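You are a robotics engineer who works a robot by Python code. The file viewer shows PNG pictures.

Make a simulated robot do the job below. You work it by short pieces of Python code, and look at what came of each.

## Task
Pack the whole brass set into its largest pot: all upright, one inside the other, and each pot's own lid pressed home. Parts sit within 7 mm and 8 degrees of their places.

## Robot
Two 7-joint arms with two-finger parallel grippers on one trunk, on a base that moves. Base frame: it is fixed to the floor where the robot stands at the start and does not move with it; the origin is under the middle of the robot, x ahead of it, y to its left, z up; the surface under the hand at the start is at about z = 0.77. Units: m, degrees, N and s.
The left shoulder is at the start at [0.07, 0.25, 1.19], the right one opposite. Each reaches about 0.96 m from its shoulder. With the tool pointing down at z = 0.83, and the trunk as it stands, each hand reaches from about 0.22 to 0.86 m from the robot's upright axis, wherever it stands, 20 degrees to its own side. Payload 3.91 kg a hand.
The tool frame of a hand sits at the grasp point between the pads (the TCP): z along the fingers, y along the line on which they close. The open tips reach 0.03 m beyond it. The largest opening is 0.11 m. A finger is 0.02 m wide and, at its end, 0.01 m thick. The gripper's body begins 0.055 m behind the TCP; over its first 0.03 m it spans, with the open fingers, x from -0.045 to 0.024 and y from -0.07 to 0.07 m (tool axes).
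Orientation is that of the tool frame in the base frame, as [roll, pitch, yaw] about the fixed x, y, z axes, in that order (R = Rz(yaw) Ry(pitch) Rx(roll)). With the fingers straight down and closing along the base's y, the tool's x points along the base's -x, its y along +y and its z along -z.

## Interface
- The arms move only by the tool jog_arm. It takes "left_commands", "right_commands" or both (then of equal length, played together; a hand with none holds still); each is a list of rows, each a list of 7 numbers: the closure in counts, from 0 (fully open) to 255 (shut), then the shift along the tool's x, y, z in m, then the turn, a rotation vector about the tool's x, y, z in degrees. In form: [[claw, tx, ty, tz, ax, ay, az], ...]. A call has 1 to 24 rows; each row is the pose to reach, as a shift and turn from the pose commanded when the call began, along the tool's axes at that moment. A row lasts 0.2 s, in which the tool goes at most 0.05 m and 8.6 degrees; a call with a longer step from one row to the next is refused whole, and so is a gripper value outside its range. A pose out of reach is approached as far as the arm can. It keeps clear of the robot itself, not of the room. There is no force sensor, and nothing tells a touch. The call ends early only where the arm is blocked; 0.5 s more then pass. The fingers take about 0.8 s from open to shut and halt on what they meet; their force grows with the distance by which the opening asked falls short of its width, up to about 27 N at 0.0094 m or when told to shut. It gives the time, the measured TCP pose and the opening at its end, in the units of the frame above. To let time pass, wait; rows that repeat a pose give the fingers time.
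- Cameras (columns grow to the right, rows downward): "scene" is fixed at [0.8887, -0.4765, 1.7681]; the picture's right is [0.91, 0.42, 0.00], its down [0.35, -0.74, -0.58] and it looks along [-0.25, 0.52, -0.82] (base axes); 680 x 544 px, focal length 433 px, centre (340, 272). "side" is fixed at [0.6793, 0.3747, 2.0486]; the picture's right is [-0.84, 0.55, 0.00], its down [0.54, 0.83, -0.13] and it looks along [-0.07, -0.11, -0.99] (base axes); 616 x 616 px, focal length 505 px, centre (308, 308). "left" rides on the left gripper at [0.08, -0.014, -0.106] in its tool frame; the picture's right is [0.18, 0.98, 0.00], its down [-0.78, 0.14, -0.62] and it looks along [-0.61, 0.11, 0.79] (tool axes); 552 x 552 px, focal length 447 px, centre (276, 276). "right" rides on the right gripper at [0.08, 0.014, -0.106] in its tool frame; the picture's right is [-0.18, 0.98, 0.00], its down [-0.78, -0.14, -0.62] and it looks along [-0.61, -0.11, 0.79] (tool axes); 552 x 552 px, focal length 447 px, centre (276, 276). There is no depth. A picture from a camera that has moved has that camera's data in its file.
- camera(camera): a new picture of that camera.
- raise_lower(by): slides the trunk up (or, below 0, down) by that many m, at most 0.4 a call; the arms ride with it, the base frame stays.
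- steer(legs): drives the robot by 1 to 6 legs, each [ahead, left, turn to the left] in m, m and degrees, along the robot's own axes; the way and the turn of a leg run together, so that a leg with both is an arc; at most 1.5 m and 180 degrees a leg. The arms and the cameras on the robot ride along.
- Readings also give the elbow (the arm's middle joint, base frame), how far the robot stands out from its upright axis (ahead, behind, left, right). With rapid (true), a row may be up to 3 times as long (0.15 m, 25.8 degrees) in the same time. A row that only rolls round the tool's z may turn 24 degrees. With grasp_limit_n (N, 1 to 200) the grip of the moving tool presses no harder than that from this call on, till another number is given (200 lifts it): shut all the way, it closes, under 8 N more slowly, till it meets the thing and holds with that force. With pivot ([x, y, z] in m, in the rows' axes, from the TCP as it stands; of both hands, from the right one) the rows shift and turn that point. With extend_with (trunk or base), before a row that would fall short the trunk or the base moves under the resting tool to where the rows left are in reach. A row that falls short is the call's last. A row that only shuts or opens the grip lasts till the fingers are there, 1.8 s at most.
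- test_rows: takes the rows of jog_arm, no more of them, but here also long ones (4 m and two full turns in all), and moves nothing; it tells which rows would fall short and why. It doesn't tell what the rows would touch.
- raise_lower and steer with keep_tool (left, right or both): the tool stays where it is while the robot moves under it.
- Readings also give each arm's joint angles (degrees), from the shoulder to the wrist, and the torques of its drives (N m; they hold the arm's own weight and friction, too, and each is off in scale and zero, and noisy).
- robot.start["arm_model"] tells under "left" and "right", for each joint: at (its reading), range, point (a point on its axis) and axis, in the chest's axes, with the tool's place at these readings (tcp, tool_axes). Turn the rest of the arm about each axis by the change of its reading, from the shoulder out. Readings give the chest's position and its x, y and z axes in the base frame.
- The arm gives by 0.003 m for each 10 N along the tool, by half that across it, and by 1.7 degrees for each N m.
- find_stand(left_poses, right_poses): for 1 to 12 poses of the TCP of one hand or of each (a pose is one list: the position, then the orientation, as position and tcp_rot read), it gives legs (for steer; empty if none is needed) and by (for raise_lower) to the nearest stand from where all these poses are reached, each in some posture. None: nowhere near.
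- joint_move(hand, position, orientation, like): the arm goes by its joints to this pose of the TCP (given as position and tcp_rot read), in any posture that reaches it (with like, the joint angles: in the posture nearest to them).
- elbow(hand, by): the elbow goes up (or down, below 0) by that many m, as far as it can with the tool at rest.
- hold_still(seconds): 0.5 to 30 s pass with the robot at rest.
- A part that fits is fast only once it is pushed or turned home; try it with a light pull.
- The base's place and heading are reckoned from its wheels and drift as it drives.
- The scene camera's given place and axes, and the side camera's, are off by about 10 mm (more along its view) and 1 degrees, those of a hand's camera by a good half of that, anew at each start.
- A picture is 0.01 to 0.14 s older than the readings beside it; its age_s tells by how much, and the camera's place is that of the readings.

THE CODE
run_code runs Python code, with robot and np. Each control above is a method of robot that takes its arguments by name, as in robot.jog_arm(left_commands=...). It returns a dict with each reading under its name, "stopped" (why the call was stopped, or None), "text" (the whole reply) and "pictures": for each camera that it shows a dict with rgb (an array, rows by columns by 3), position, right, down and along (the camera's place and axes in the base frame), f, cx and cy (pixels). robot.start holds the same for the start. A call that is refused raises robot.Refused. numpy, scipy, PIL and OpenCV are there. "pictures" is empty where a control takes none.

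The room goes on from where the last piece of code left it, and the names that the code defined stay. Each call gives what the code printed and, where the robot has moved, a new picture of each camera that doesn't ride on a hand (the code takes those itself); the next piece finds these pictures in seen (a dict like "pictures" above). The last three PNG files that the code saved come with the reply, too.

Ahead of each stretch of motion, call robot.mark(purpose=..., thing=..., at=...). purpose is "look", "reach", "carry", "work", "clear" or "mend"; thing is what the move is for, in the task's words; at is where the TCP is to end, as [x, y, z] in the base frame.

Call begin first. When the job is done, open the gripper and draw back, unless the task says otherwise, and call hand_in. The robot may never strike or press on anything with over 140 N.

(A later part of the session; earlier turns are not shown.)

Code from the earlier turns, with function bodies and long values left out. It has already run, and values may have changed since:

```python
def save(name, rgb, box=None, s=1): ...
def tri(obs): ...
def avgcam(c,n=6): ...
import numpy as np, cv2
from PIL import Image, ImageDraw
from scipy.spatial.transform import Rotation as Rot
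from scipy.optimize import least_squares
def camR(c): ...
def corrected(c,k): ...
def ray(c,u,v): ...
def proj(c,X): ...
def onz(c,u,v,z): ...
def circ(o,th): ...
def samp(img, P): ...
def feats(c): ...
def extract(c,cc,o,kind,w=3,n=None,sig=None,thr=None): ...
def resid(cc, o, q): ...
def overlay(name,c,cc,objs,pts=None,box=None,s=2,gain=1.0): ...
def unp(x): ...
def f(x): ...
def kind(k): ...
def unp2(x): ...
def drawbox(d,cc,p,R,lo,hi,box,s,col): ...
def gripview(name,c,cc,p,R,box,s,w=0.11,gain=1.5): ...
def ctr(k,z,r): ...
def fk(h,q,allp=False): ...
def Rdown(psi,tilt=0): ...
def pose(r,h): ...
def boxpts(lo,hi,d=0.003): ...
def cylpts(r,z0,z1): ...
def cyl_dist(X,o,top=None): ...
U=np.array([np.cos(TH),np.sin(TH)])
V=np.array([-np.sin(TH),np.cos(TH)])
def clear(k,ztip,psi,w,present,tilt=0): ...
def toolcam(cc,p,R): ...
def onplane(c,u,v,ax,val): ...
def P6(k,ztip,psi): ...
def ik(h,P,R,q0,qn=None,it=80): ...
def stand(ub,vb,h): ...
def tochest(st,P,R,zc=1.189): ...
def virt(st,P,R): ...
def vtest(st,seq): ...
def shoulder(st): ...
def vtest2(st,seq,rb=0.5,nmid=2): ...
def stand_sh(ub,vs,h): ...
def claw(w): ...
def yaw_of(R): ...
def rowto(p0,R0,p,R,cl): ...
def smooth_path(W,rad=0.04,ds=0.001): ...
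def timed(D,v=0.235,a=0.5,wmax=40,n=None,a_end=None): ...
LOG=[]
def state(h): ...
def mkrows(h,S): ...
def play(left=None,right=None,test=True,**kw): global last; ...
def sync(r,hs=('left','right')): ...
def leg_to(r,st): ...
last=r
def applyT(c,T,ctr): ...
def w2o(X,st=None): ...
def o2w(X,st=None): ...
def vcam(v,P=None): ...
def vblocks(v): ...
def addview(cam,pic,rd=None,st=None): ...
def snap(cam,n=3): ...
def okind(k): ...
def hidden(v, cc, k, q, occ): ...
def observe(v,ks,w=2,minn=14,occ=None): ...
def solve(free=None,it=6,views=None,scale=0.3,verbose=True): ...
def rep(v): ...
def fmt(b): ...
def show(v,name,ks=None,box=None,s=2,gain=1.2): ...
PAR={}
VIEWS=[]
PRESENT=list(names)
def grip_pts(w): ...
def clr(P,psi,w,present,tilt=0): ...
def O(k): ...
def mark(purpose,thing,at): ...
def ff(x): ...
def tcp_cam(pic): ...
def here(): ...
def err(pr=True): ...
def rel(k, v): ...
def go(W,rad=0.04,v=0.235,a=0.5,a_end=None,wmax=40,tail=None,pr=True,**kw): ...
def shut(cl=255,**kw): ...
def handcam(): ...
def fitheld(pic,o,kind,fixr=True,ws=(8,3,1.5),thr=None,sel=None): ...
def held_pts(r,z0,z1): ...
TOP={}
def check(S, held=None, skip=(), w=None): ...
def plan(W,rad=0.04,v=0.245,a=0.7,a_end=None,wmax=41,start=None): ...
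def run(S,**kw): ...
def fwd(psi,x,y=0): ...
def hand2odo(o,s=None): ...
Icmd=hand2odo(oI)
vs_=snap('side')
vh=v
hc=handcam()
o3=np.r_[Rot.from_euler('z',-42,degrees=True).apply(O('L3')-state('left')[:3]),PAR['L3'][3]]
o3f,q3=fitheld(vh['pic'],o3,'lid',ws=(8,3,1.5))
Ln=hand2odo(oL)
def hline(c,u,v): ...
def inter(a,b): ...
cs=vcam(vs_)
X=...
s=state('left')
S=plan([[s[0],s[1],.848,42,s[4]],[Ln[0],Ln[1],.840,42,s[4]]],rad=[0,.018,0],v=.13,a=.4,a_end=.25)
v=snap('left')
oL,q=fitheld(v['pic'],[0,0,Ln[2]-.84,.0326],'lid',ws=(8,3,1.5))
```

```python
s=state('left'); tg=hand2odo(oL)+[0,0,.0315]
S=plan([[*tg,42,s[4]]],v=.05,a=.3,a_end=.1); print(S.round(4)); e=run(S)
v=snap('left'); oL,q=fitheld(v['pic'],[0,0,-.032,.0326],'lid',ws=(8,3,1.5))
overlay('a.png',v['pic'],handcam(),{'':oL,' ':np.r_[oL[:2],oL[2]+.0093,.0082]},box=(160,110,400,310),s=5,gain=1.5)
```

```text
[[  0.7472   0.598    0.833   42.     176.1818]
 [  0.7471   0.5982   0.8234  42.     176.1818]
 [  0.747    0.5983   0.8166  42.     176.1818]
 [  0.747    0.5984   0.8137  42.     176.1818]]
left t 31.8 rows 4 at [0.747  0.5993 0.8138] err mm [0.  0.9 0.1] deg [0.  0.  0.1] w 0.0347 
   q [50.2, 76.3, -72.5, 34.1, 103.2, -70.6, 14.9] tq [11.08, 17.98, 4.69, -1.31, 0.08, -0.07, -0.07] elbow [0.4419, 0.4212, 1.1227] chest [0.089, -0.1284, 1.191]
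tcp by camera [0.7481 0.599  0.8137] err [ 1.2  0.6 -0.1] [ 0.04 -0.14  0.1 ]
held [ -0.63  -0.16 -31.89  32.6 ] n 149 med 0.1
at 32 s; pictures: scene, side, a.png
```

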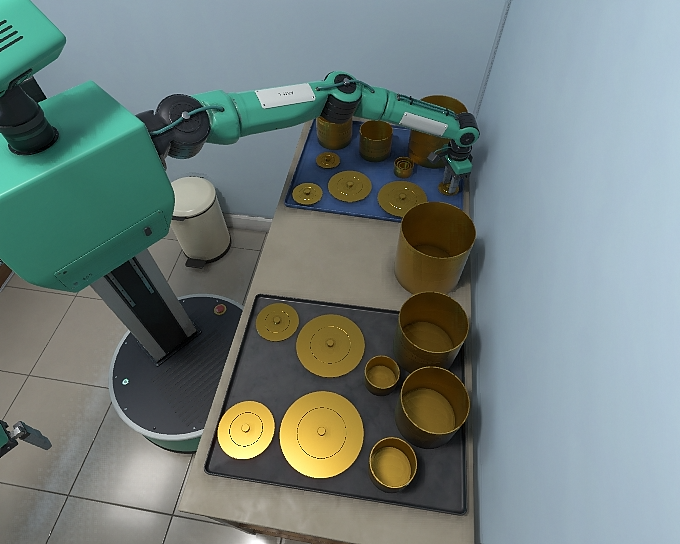

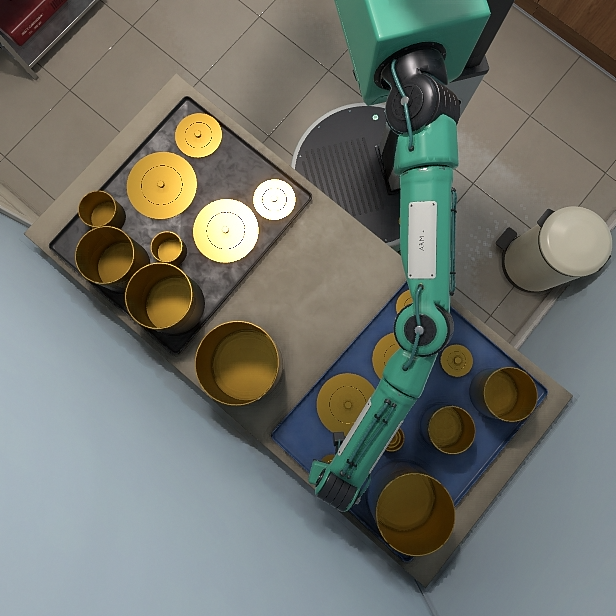

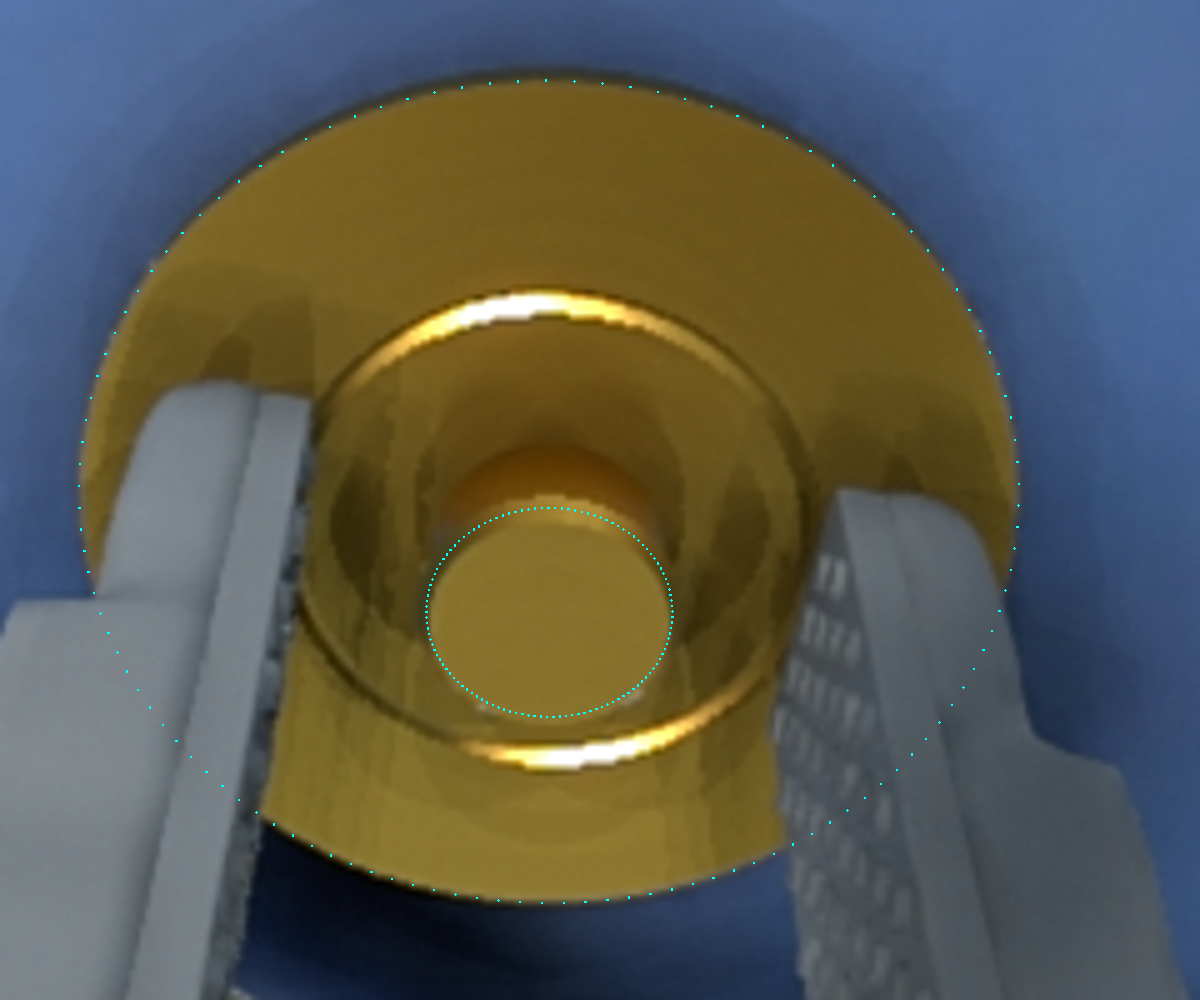

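```python
shut(grasp_limit_n=200)
v=snap('left'); oL,q=fitheld(v['pic'],oL,'lid',ws=(5,3,1.5))
PRESENT.remove('L9')
Ip=Icmd.copy(); Ip[2]=.8105
s=state('left'); tg=Ip-fwd(42,oL[0],oL[1])+[0,0,-oL[2]]
mark('carry','lid of the smallest lidded pot',tg+[0,0,.003])
S=plan([[s[0],s[1],.872,42,255],[.66,.575,.878,42,255],[tg[0],tg[1],.876,42,255],[tg[0],tg[1],.865,42,255]],rad=[0,.03,.05,.015,0],v=.18,a=.45,a_end=.25)
if .012<last['left_width']<.019 and check(S,held=(.033,.031,.04),w=.016,skip=('L3',))>.008:
    e=run(S)
    v=snap('left'); oL,q=fitheld(v['pic'],oL,'lid',ws=(3,2,1.5))
    oI=np.r_[Rot.from_euler('z',-42,degrees=True).apply(Ip-state('left')[:3]),.0323]; print(oI)
    overlay('a.png',v['pic'],handcam(),{'':oL,' ':oI},box=(160,60,400,310),s=5,gain=1.5)
```

```text
left t 32.4 rows 1 at [0.7475 0.5996 0.8142] err mm [0.5 1.2 0.5] deg [0.  0.  0.1] w 0.0152 
   q [50.4, 76.1, -72.5, 33.7, 103.1, -70.8, 14.8] tq [10.27, 17.95, 4.56, -0.94, 0.18, 0.02, -0.05] elbow [0.4424, 0.4195, 1.1227] chest [0.0891, -0.1285, 1.191]
held [ -1.04   0.25 -32.18  32.6 ] n 150 med 0.1
rows 9 least clearance -1 mm to back at row 1
at 32 s; pictures: scene, side
```

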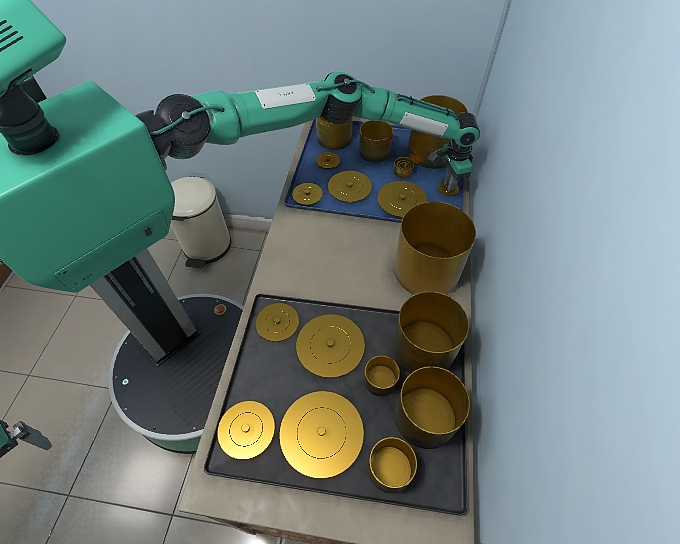

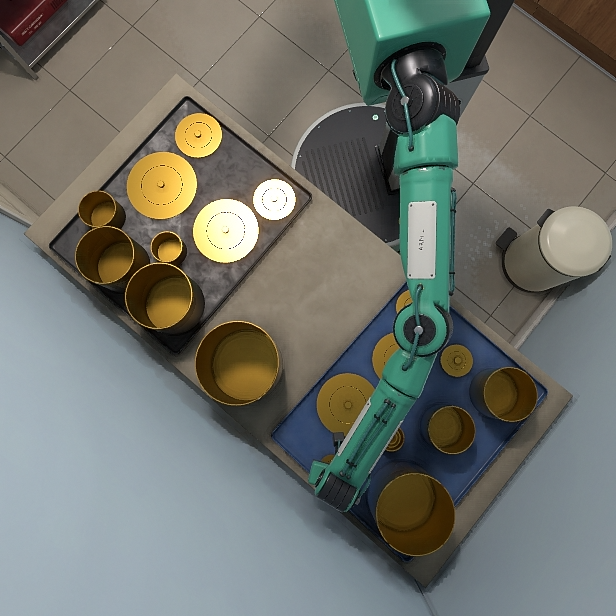

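```python
def check(S,held=None,skip=(),w=None,start=None):
    S=np.vstack([state('left') if start is None else start,S]); best={}
    for i in range(len(S)-1):
        for t in (.34,.67,1):
            s=S[i]+(S[i+1]-S[i])*t; ww=.11*(1-s[4]/255) if w is None else w
            X=grip_pts(ww)
            if held is not None: X=np.vstack([X,held_pts(*held)])
            X=o2w(s[:3])+X@Rdown(s[3]).T
            d={}
            for n in PRESENT:
                if n in skip: continue
                d[n]=cyl_dist(X,PAR[n],TOP.get(n))
                if n[0]=='L': d[n]=min(d[n],cyl_dist(X,np.r_[PAR[n][:3],.007],PAR[n][2]+.01))
            d['back']=0.977-(X[:,:2]@U).max(); d['leftw']=0.71-(X[:,:2]@V).max()
            for n in d:
                if n not in best or d[n]<best[n][0]: best[n]=(d[n],i+1)
    o=sorted(best,key=lambda n:best[n][0])
    print('rows',len(S)-1,'clearance',['%s %.0f mm @%d'%(n,best[n][0]*1000,best[n][1]) for n in o[:4]])
    return best[o[0]][0]
if check(S,held=(.033,.031,.04),w=.016)>.008:
    e=run(S)
    v=snap('left'); oL,q=fitheld(v['pic'],oL,'lid',ws=(3,2,1.5))
    oI=np.r_[Rot.from_euler('z',-42,degrees=True).apply(Ip-state('left')[:3]),.0323]; print(oI)
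    overlay('a.png',v['pic'],handcam(),{'':oL,' ':oI},box=(160,60,400,310),s=5,gain=1.5)
```

```text
rows 9 clearance ['B 12 mm @9', 'I 14 mm @9', 'back 16 mm @1', 'L3 46 mm @1']
left t 34.5 rows 9 at [0.5873 0.6103 0.8637] err mm [-0.  -1.  -1.3] deg [-0.14  0.01  0.2 ] w 0.0152 
   q [49.4, 104.9, -89.3, 71.9, 114.7, -57.4, 20.6] tq [0.43, 18.15, 7.02, -2.61, 0.11, 0.03, 0.01] elbow [0.2983, 0.4756, 1.2474] chest [0.0884, -0.1284, 1.193]
tcp by camera [0.5888 0.6103 0.8638] err [ 1.5 -1.  -1.2] [ 0.03 -0.04  0.13]
held [ -0.96   0.26 -32.23  32.6 ] n 134 med 0.09
[-0.00104201  0.00025268 -0.0545      0.0323    ]
at 35 s; pictures: scene, side, a.png
```

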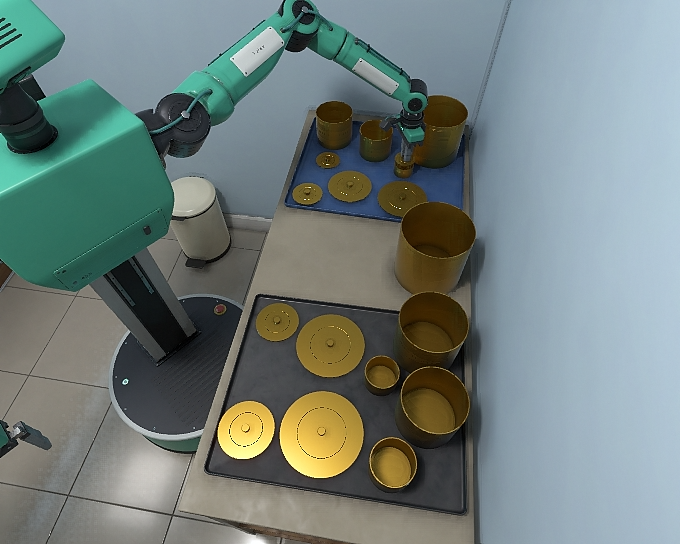

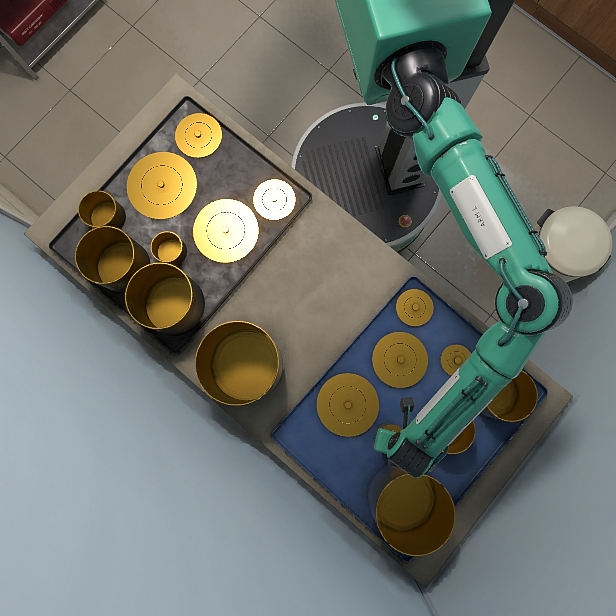

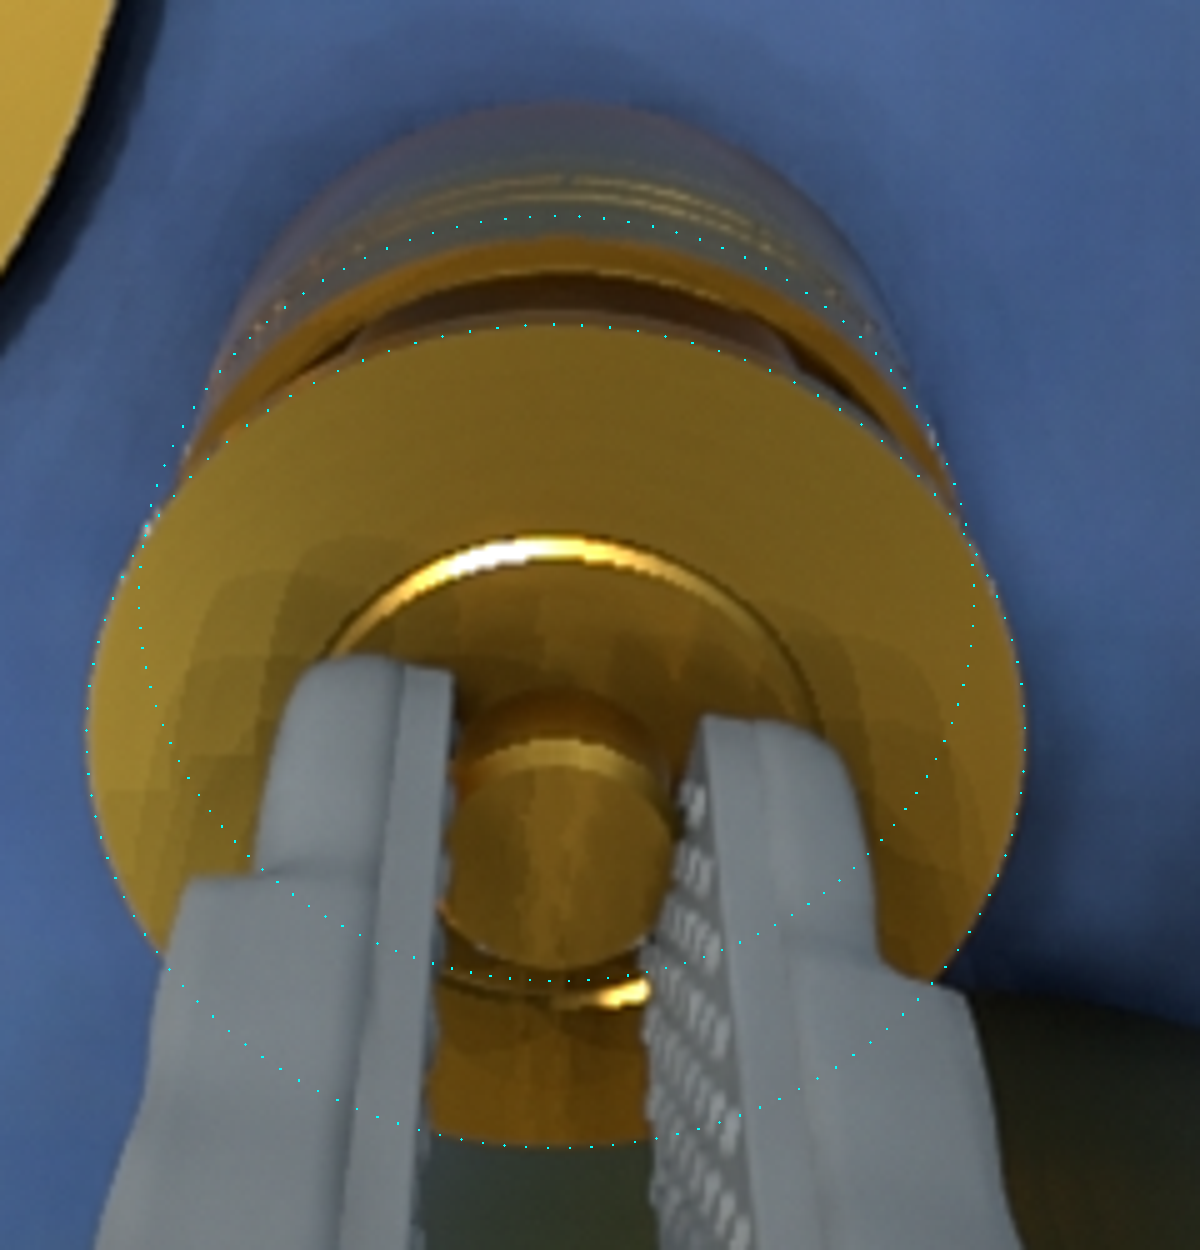

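```python
def fitxy(pic,o,kind,ws=(6,3,1.5),thr=None,sel=None,freez=False):
    hc=handcam(); o=np.array(o,float)
    for w in ws:
        q=extract(pic,hc,o,kind,w=w,thr=thr,n=300)
        if sel is not None: q=q[sel(q)]
        f=lambda x: resid(hc,np.r_[x,o[len(x):]],q)
        s=least_squares(f,o[:3] if freez else o[:2],loss='cauchy',f_scale=max(.3,w/5),x_scale=.001)
        o=np.r_[s.x,o[len(s.x):]]
    print('fit',(o*1000).round(2),'n',len(q),'med',np.median(np.abs(s.fun)).round(2))
    return o,q
outside=lambda o,m=4: (lambda q: resid(handcam(),o,q)>m)
oI0=oI.copy(); oI0[2]=-.0533; oI0[0]+=.0015
oI,q=fitxy(v['pic'],oI0,'lid',ws=(4,2,1.5),sel=outside(oL),thr=2)
fitxy(v['pic'],oI,'lid',ws=(2,1.5),sel=outside(oL),thr=2,freez=True)
o3=np.r_[Rot.from_euler('z',-42,degrees=True).apply(O('L3')-state('left')[:3]),PAR['L3'][3]]; print(o3)
fitxy(v['pic'],o3,'lid',freez=True)
overlay('a.png',v['pic'],handcam(),{'':oL,' ':oI},[q],box=(160,60,400,200),s=5,gain=1.5)
```

```text
fit [ -0.21   0.97 -53.3   32.3 ] n 95 med 0.18
fit [-2.000e-02  1.040e+00 -5.399e+01  3.230e+01] n 95 med 0.14
[-0.04869542 -0.11845913 -0.08438185  0.07796576]
fit [ -48.35 -117.15  -83.89   77.97] n 79 med 0.1
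at 35 s; pictures: a.png
```

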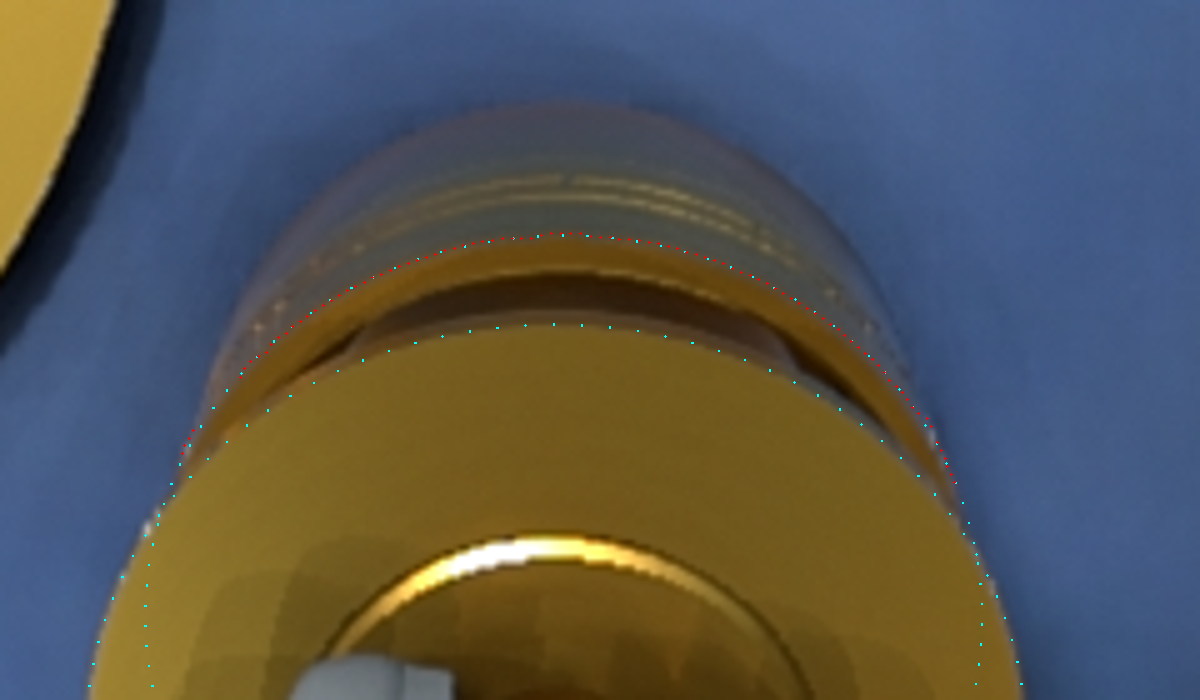

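```python
s=state('left'); d=fwd(42,.00085,.00075)
tg=s[:3]+d+[0,0,-.0195]
mark('work','lid of the smallest lidded pot',tg)
S=np.array([[*(s[:3]+d+[0,0,-dz]),42,255] for dz in (.005,.011,.0155,.018,.0195)])
e=run(S)
v=snap('left'); oL,q=fitheld(v['pic'],oL,'lid',ws=(3,2,1.5))
o3=np.r_[Rot.from_euler('z',-42,degrees=True).apply(O('L3')-state('left')[:3]),PAR['L3'][3]]; print(o3)
o3f,_=fitxy(v['pic'],o3,'lid',freez=True)
overlay('a.png',v['pic'],handcam(),{},box=(160,60,400,310),s=5,gain=1.5)
vc_=snap('scene'); save('b.png',np.clip(vc_['pic']['rgb']*1.6,0,255),(380,135,430,185),18)
```

```text
left t 35.7 rows 5 at [0.5881 0.6132 0.8469] err mm [0.6 0.8 1.4] deg [-0.14  0.01  0.2 ] w 0.0152 
   q [49.1, 103.2, -91.3, 70.3, 116.0, -55.4, 19.6] tq [0.52, 16.73, 5.93, -2.77, 0.19, 0.17, -0.08] elbow [0.3039, 0.4791, 1.2414] chest [0.0881, -0.1287, 1.1931]
tcp by camera [0.5889 0.6117 0.8465] err [ 1.5 -0.7  1. ] [ 0.   -0.1   0.11]
held [ -0.97   0.2  -32.19  32.6 ] n 142 med 0.09
[-0.04954542 -0.11920913 -0.06488185  0.07796576]
fit [ -49.54 -118.21  -66.38   77.97] n 73 med 0.1
at 36 s; pictures: scene, side, a.png, b.png
```

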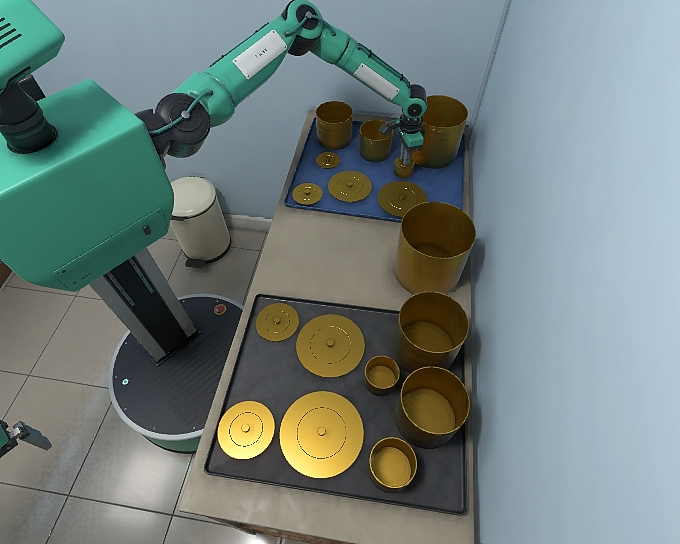

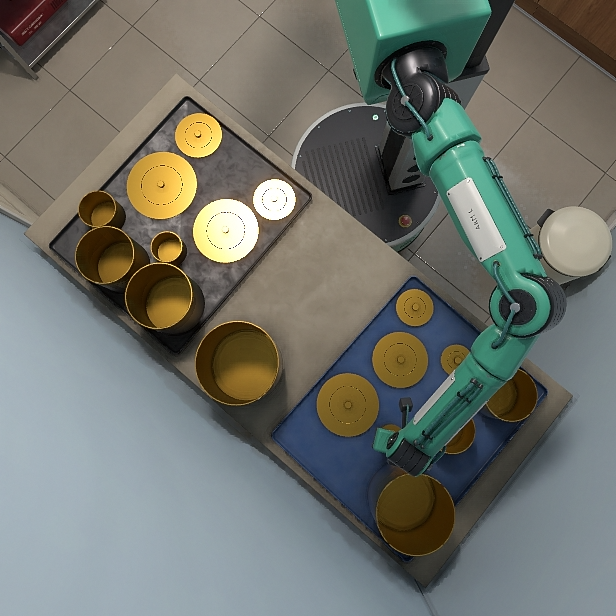

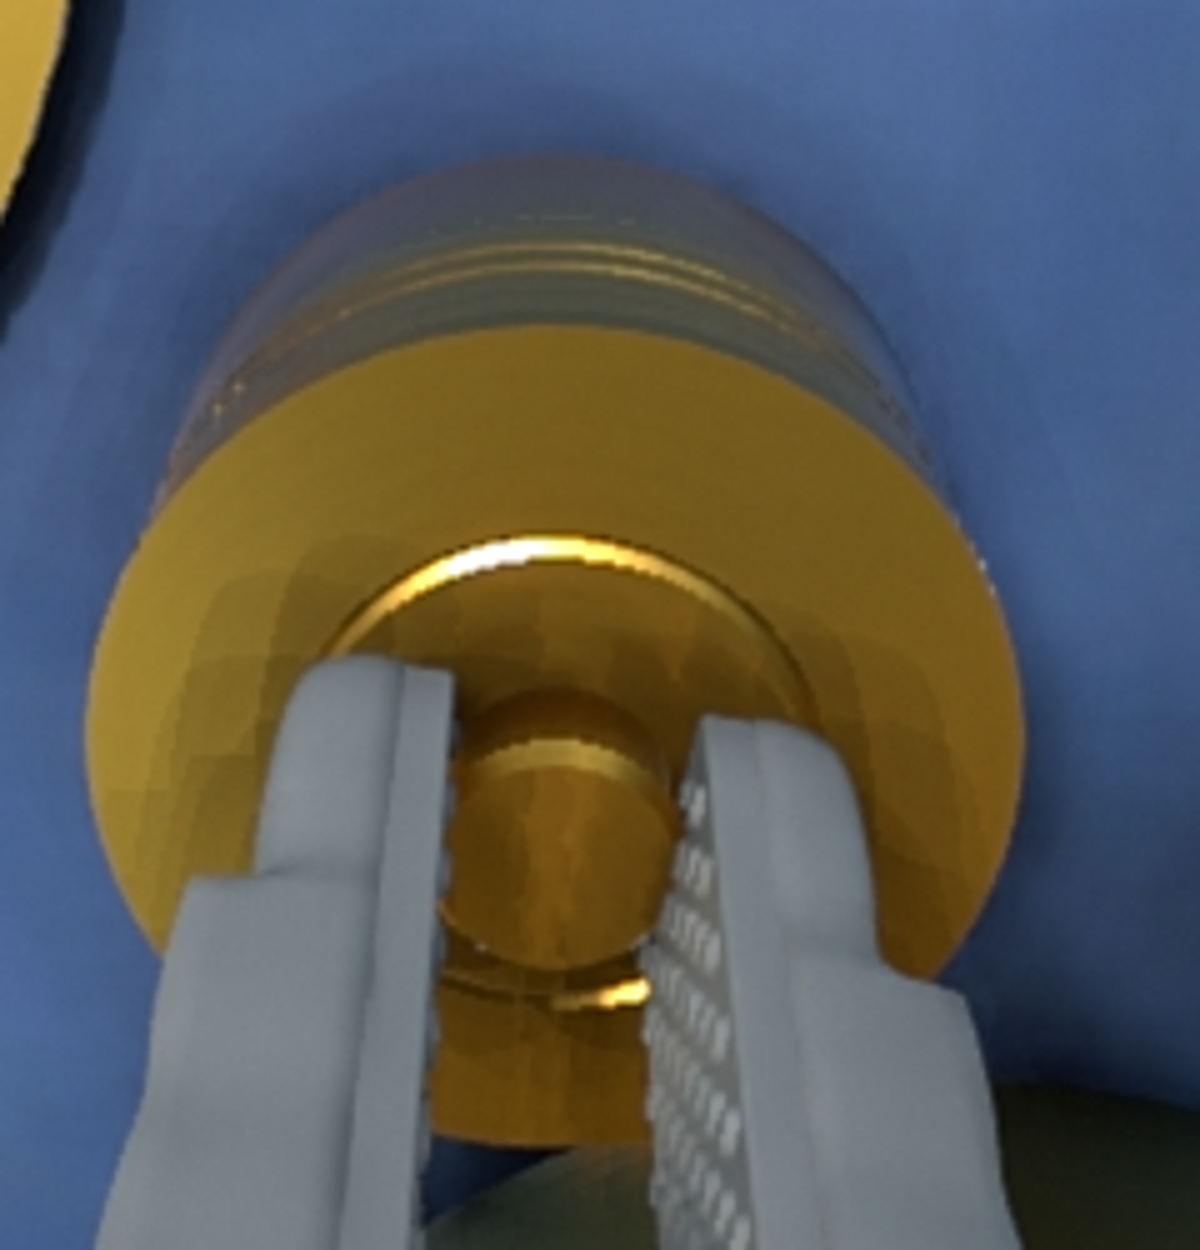

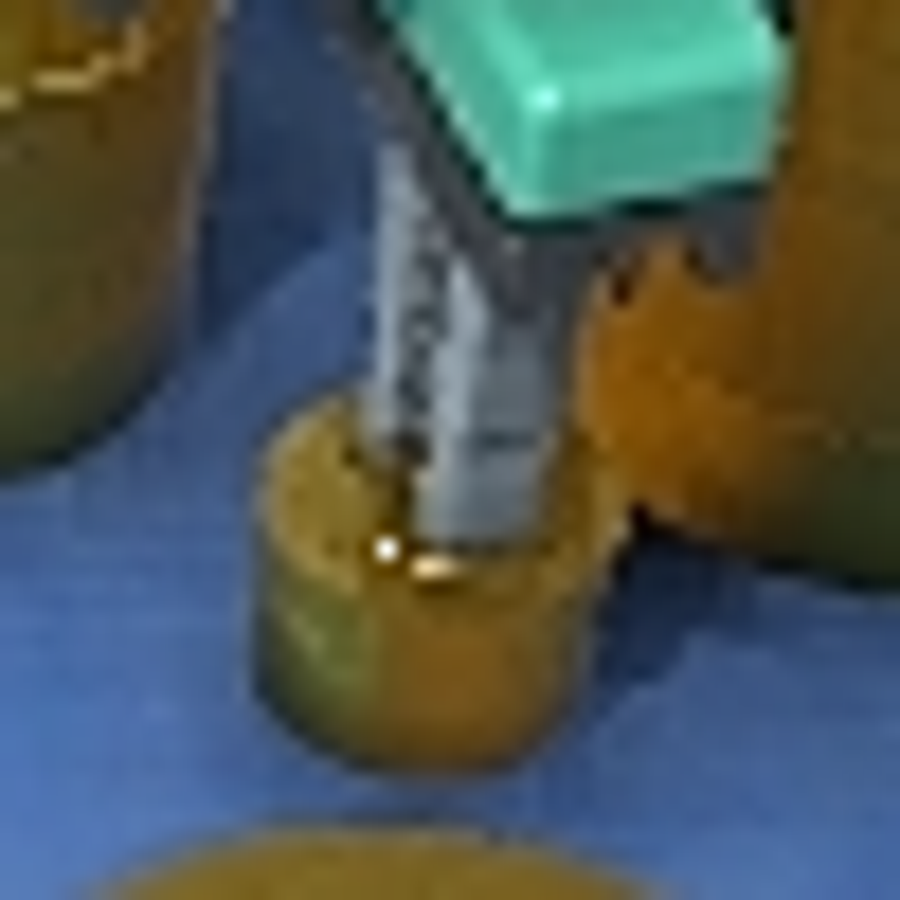

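```python
s=state('left')
S=np.array([[*(s[:3]+[0,0,-dz]),42,255] for dz in (.003,.006,.007)])
e=run(S)
v=snap('left'); oL,q=fitheld(v['pic'],oL,'lid',ws=(3,2,1.5))
o3f,_=fitxy(v['pic'],o3f,'lid',freez=True,ws=(10,4,1.5)); print('lid top over the lying lids',oL[2]-o3f[2])
overlay('a.png',v['pic'],handcam(),{},box=(160,60,400,310),s=5,gain=1.5)
```

```text
left t 36.4 rows 3 at [0.5879 0.6131 0.8465] err mm [0.4 0.7 8. ] deg [ 0.2  -0.22  0.2 ] w 0.0152 
   q [49.0, 103.0, -91.6, 70.0, 116.3, -55.0, 19.4] tq [-1.57, 11.65, 2.83, -0.58, 0.17, 0.13, -0.06] elbow [0.3064, 0.476, 1.2377] chest [0.0863, -0.1301, 1.1934]
tcp by camera [0.5883 0.6118 0.8458] err [ 0.9 -0.6  7.3] [ 0.13 -0.19  0.18]
held [ -0.93   0.17 -32.    32.6 ] n 141 med 0.1
fit [ -49.69 -118.25  -66.38   77.97] n 73 med 0.09
lid top over the lying lids 0.03438244351558582
at 36 s; pictures: scene, side, a.png
```

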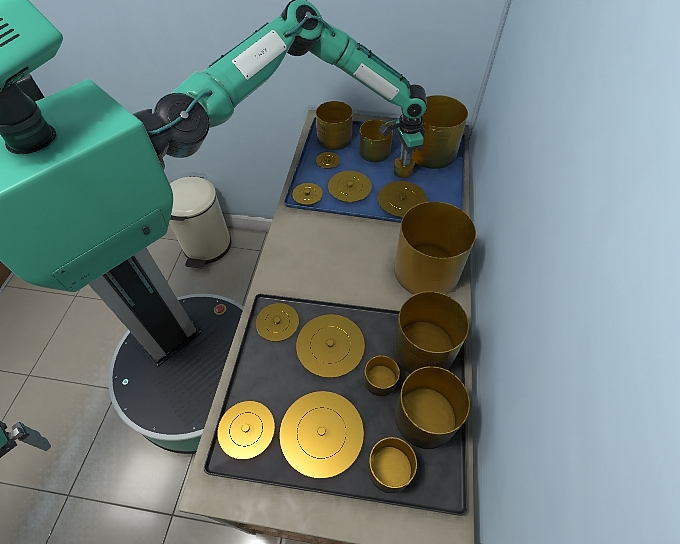

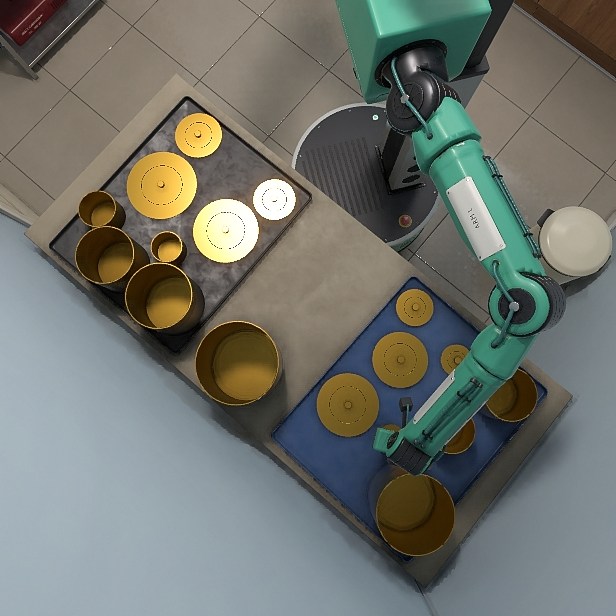

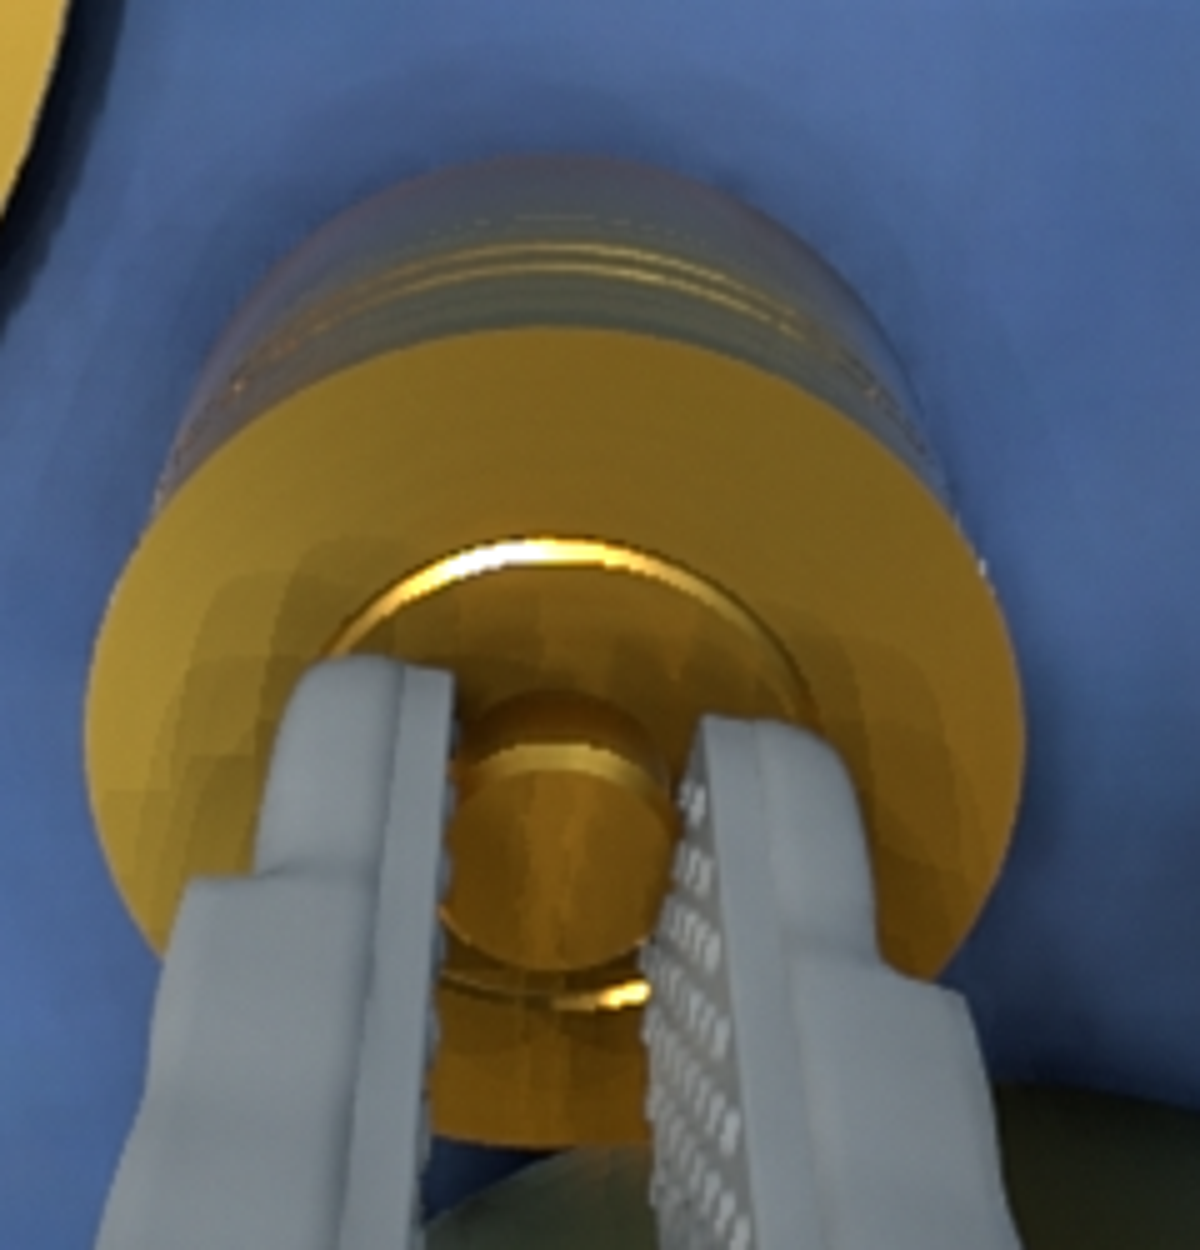

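```python
def jac(q):
    p,r,pts,ax=fk('left',q,True); return np.cross(ax,p-pts).T
def force(l1,l0):
    J=jac(l1['q']); d=l1['tq']-l0['tq']; jz=J[2]
    return float(jz[:4]@d[:4]/(jz[:4]@jz[:4])),jz.round(3),d.round(2)
LL=[l for l in LOG if l['h']=='left']
print(force(LL[-1],LL[-2])); print(force(LL[-1],LL[-3]))
for l in LL[-12:]: print(l['t'],l['q'],l['tq'])
```

```text
(-12.539101765695172, array([ 0.168,  0.401,  0.268, -0.147,  0.   ,  0.002, -0.   ]), array([-2.09, -5.08, -3.1 ,  2.19, -0.02, -0.04,  0.02]))
(-15.45430988875646, array([ 0.168,  0.401,  0.268, -0.147,  0.   ,  0.002, -0.   ]), array([-2.  , -6.5 , -4.19,  2.03,  0.06,  0.1 , -0.07]))
20.3 [  77.4   93.6 -144.5   30.7  153.9  -62.7  -71.9] [-0.44  5.87  1.66 -6.41  0.09  0.03 -0.09]
21.9 [  73.2   91.5 -147.4   29.6  162.   -61.9  -74.1] [-0.75  8.94  1.05 -7.14  0.11  0.01 -0.07]
24.8 [ 48.7 108.  -84.7  74.3 113.2 -61.3  21.8] [ 0.03 18.08  7.09 -2.36  0.1   0.08 -0.11]
26.1 [ 48.  103.  -90.6  70.3 116.3 -55.2  19.7] [ 0.42 16.86  5.87 -2.22  0.16 -0.05 -0.03]
26.7 [ 48.  103.  -90.6  70.2 116.4 -55.3  19.6] [ 7.200e-01  1.751e+01  5.340e+00 -1.740e+00  1.800e-01 -1.000e-02
 -1.100e-01]
28.8 [ 47.7  82.3 -72.5  54.1 100.6 -67.   29.6] [ 9.28 17.96  6.45 -0.97  0.23  0.06 -0.11]
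30.7 [ 50.3  79.1 -69.   38.4 100.1 -73.1  17.3] [ 9.49 17.98  5.18 -0.44  0.24  0.09 -0.03]
31.8 [ 50.2  76.3 -72.5  34.1 103.2 -70.6  14.9] [11.08 17.98  4.69 -1.31  0.08 -0.07 -0.07]
32.4 [ 50.4  76.1 -72.5  33.7 103.1 -70.8  14.8] [10.27 17.95  4.56 -0.94  0.18  0.02 -0.05]
34.5 [ 49.4 104.9 -89.3  71.9 114.7 -57.4  20.6] [ 4.300e-01  1.815e+01  7.020e+00 -2.610e+00  1.100e-01  3.000e-02
  1.000e-02]
35.7 [ 49.1 103.2 -91.3  70.3 116.  -55.4  19.6] [ 0.52 16.73  5.93 -2.77  0.19  0.17 -0.08]
36.4 [ 49.  103.  -91.6  70.  116.3 -55.   19.4] [-1.57 11.65  2.83 -0.58  0.17  0.13 -0.06]
at 36 s; pictures: none, as the robot has not moved
```

```python
s=state('left'); vprev=v
S=np.array([[*(s[:3]+[0,0,-dz]),42,255] for dz in (.004,.007,.008)])
e=run(S)
v=snap('left'); oL,q=fitheld(v['pic'],oL,'lid',ws=(3,2,1.5))
o3f,_=fitxy(v['pic'],o3f,'lid',freez=True,ws=(10,4,1.5)); print('lid top over the lying lids',oL[2]-o3f[2])
LL=[l for l in LOG if l['h']=='left']; print(force(LL[-1],LL[-4]))
def pair(name,va,vb,box,s=6,gain=1.6):
    a=[Image.fromarray(np.clip(x['pic']['rgb']*gain,0,255).astype(np.uint8)).crop(box) for x in (va,vb)]
    a=[i.resize((i.width*s,i.height*s),Image.BICUBIC) for i in a]
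    o=Image.new('RGB',(a[0].width*2,a[0].height)); o.paste(a[0],(0,0)); o.paste(a[1],(a[0].width,0)); o.save(name)
pair('a.png',vprev,v,(235,80,315,240),8)
```

```text
left t 37.1 rows 3 at [0.5866 0.6113 0.8441] err mm [-0.9 -1.1 13.6] deg [ 0.26 -0.44  0.3 ] w 0.0156 
   q [48.9, 102.6, -92.0, 69.6, 116.6, -54.5, 19.2] tq [-4.06, 6.89, -0.24, 1.15, 0.26, 0.12, -0.09] elbow [0.31, 0.4757, 1.2393] chest [0.0853, -0.13, 1.1927]
tcp by camera [0.5874 0.6104 0.8451] err [-0.1 -2.  14.6] [ 0.25 -0.33  0.25]
held [ -0.96   0.17 -30.08  32.6 ] n 141 med 0.1
fit [ -49.15 -118.22  -65.36   77.97] n 73 med 0.09
lid top over the lying lids 0.035283078300511694
(-27.503747484816188, array([ 0.168,  0.402,  0.265, -0.148, -0.   ,  0.002, -0.   ]), array([ -4.49, -11.26,  -7.26,   3.76,   0.15,   0.09,  -0.1 ]))
at 37 s; pictures: scene, side, a.png
```

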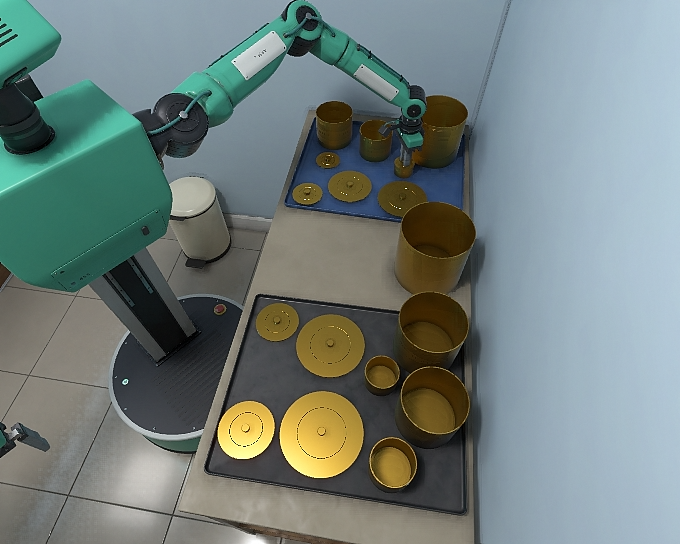

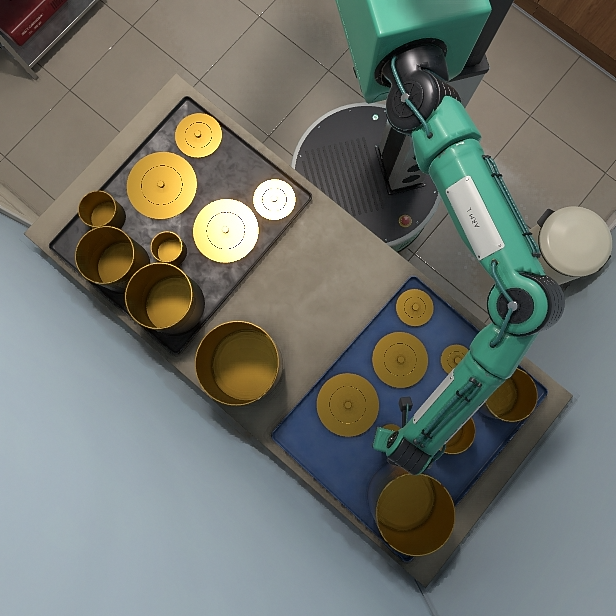

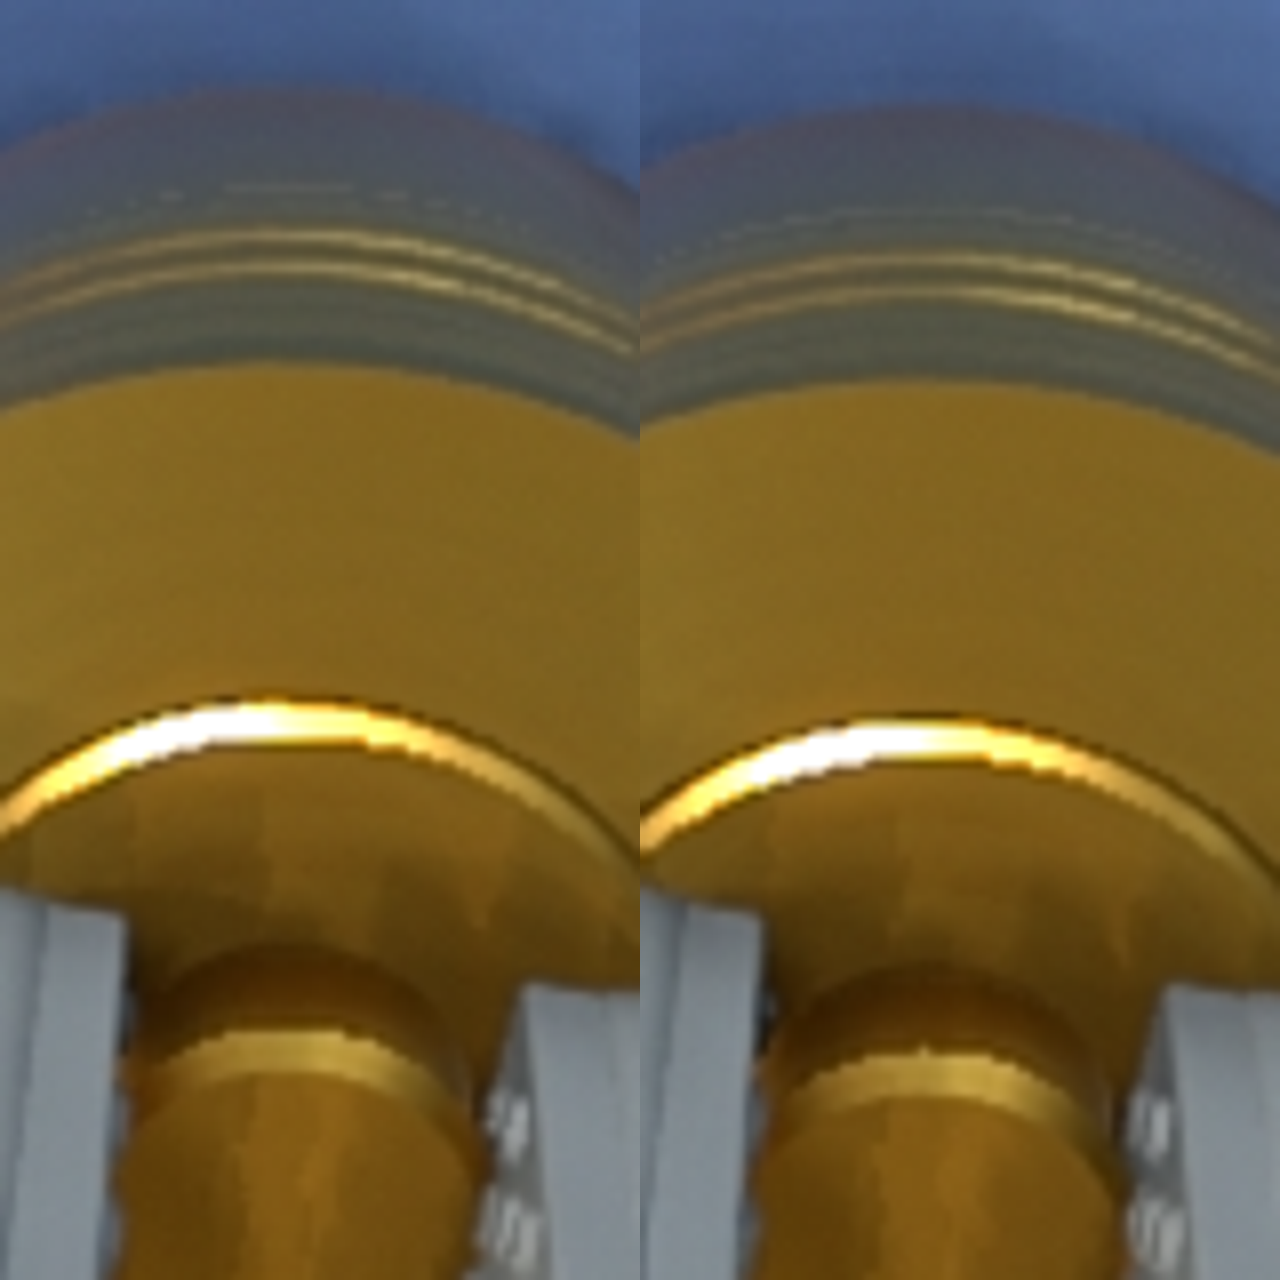

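```python
for psi in range(12,36,3): print(psi,clr(np.r_[PAR['H'][:2],.8165],psi,.03,'ABCDEFG'))
Hp=O('H'); s=state('left'); vprev=v
mark('carry','smallest lidded pot, closed',[Hp[0],Hp[1],.847])
S=plan([[s[0]+.001,s[1],.895,42,255]],v=.12,a=.3,a_end=.5); print(S.round(4))
e=run(S)
v=snap('left'); oL,q=fitheld(v['pic'],oL,'lid',ws=(3,2,1.5))
pair('a.png',vprev,v,(195,60,355,300),4)
vc_=snap('scene'); save('b.png',np.clip(vc_['pic']['rgb']*1.6,0,255),(380,125,430,185),18)
```

```text
12 {'C': np.float64(2.6), 'D': np.float64(11.0)}
15 {'C': np.float64(4.5), 'D': np.float64(11.4)}
18 {'C': np.float64(6.7), 'D': np.float64(12.0)}
21 {'C': np.float64(9.1), 'D': np.float64(11.9)}
24 {'D': np.float64(9.2), 'C': np.float64(11.6)}
27 {'D': np.float64(6.7), 'C': np.float64(13.8)}
30 {'D': np.float64(4.3), 'C': np.float64(13.1)}
33 {'D': np.float64(2.2), 'C': np.float64(12.6)}
[[  0.5875   0.6124   0.8358  42.     255.    ]
 [  0.5877   0.6124   0.8489  42.     255.    ]
 [  0.588    0.6124   0.868   42.     255.    ]
 [  0.5883   0.6124   0.8867  42.     255.    ]
 [  0.5885   0.6124   0.895   42.     255.    ]]
left t 38.5 rows 5 at [0.5878 0.6108 0.8963] err mm [-0.7 -1.6  1.3] deg [-0.07 -0.07  0.2 ] w 0.0156 
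   q [49.0, 107.0, -85.3, 73.2, 113.3, -61.0, 21.3] tq [0.64, 18.73, 7.21, -2.31, 0.25, 0.08, -0.11] elbow [0.2864, 0.4775, 1.2612] chest [0.0872, -0.1293, 1.1937]
tcp by camera [0.5903 0.6108 0.8951] err [ 1.9 -1.6  0.1] [0.04 0.12 0.13]
held [ -0.97   0.16 -30.12  32.6 ] n 124 med 0.19
at 39 s; pictures: scene, side, a.png, b.png
```

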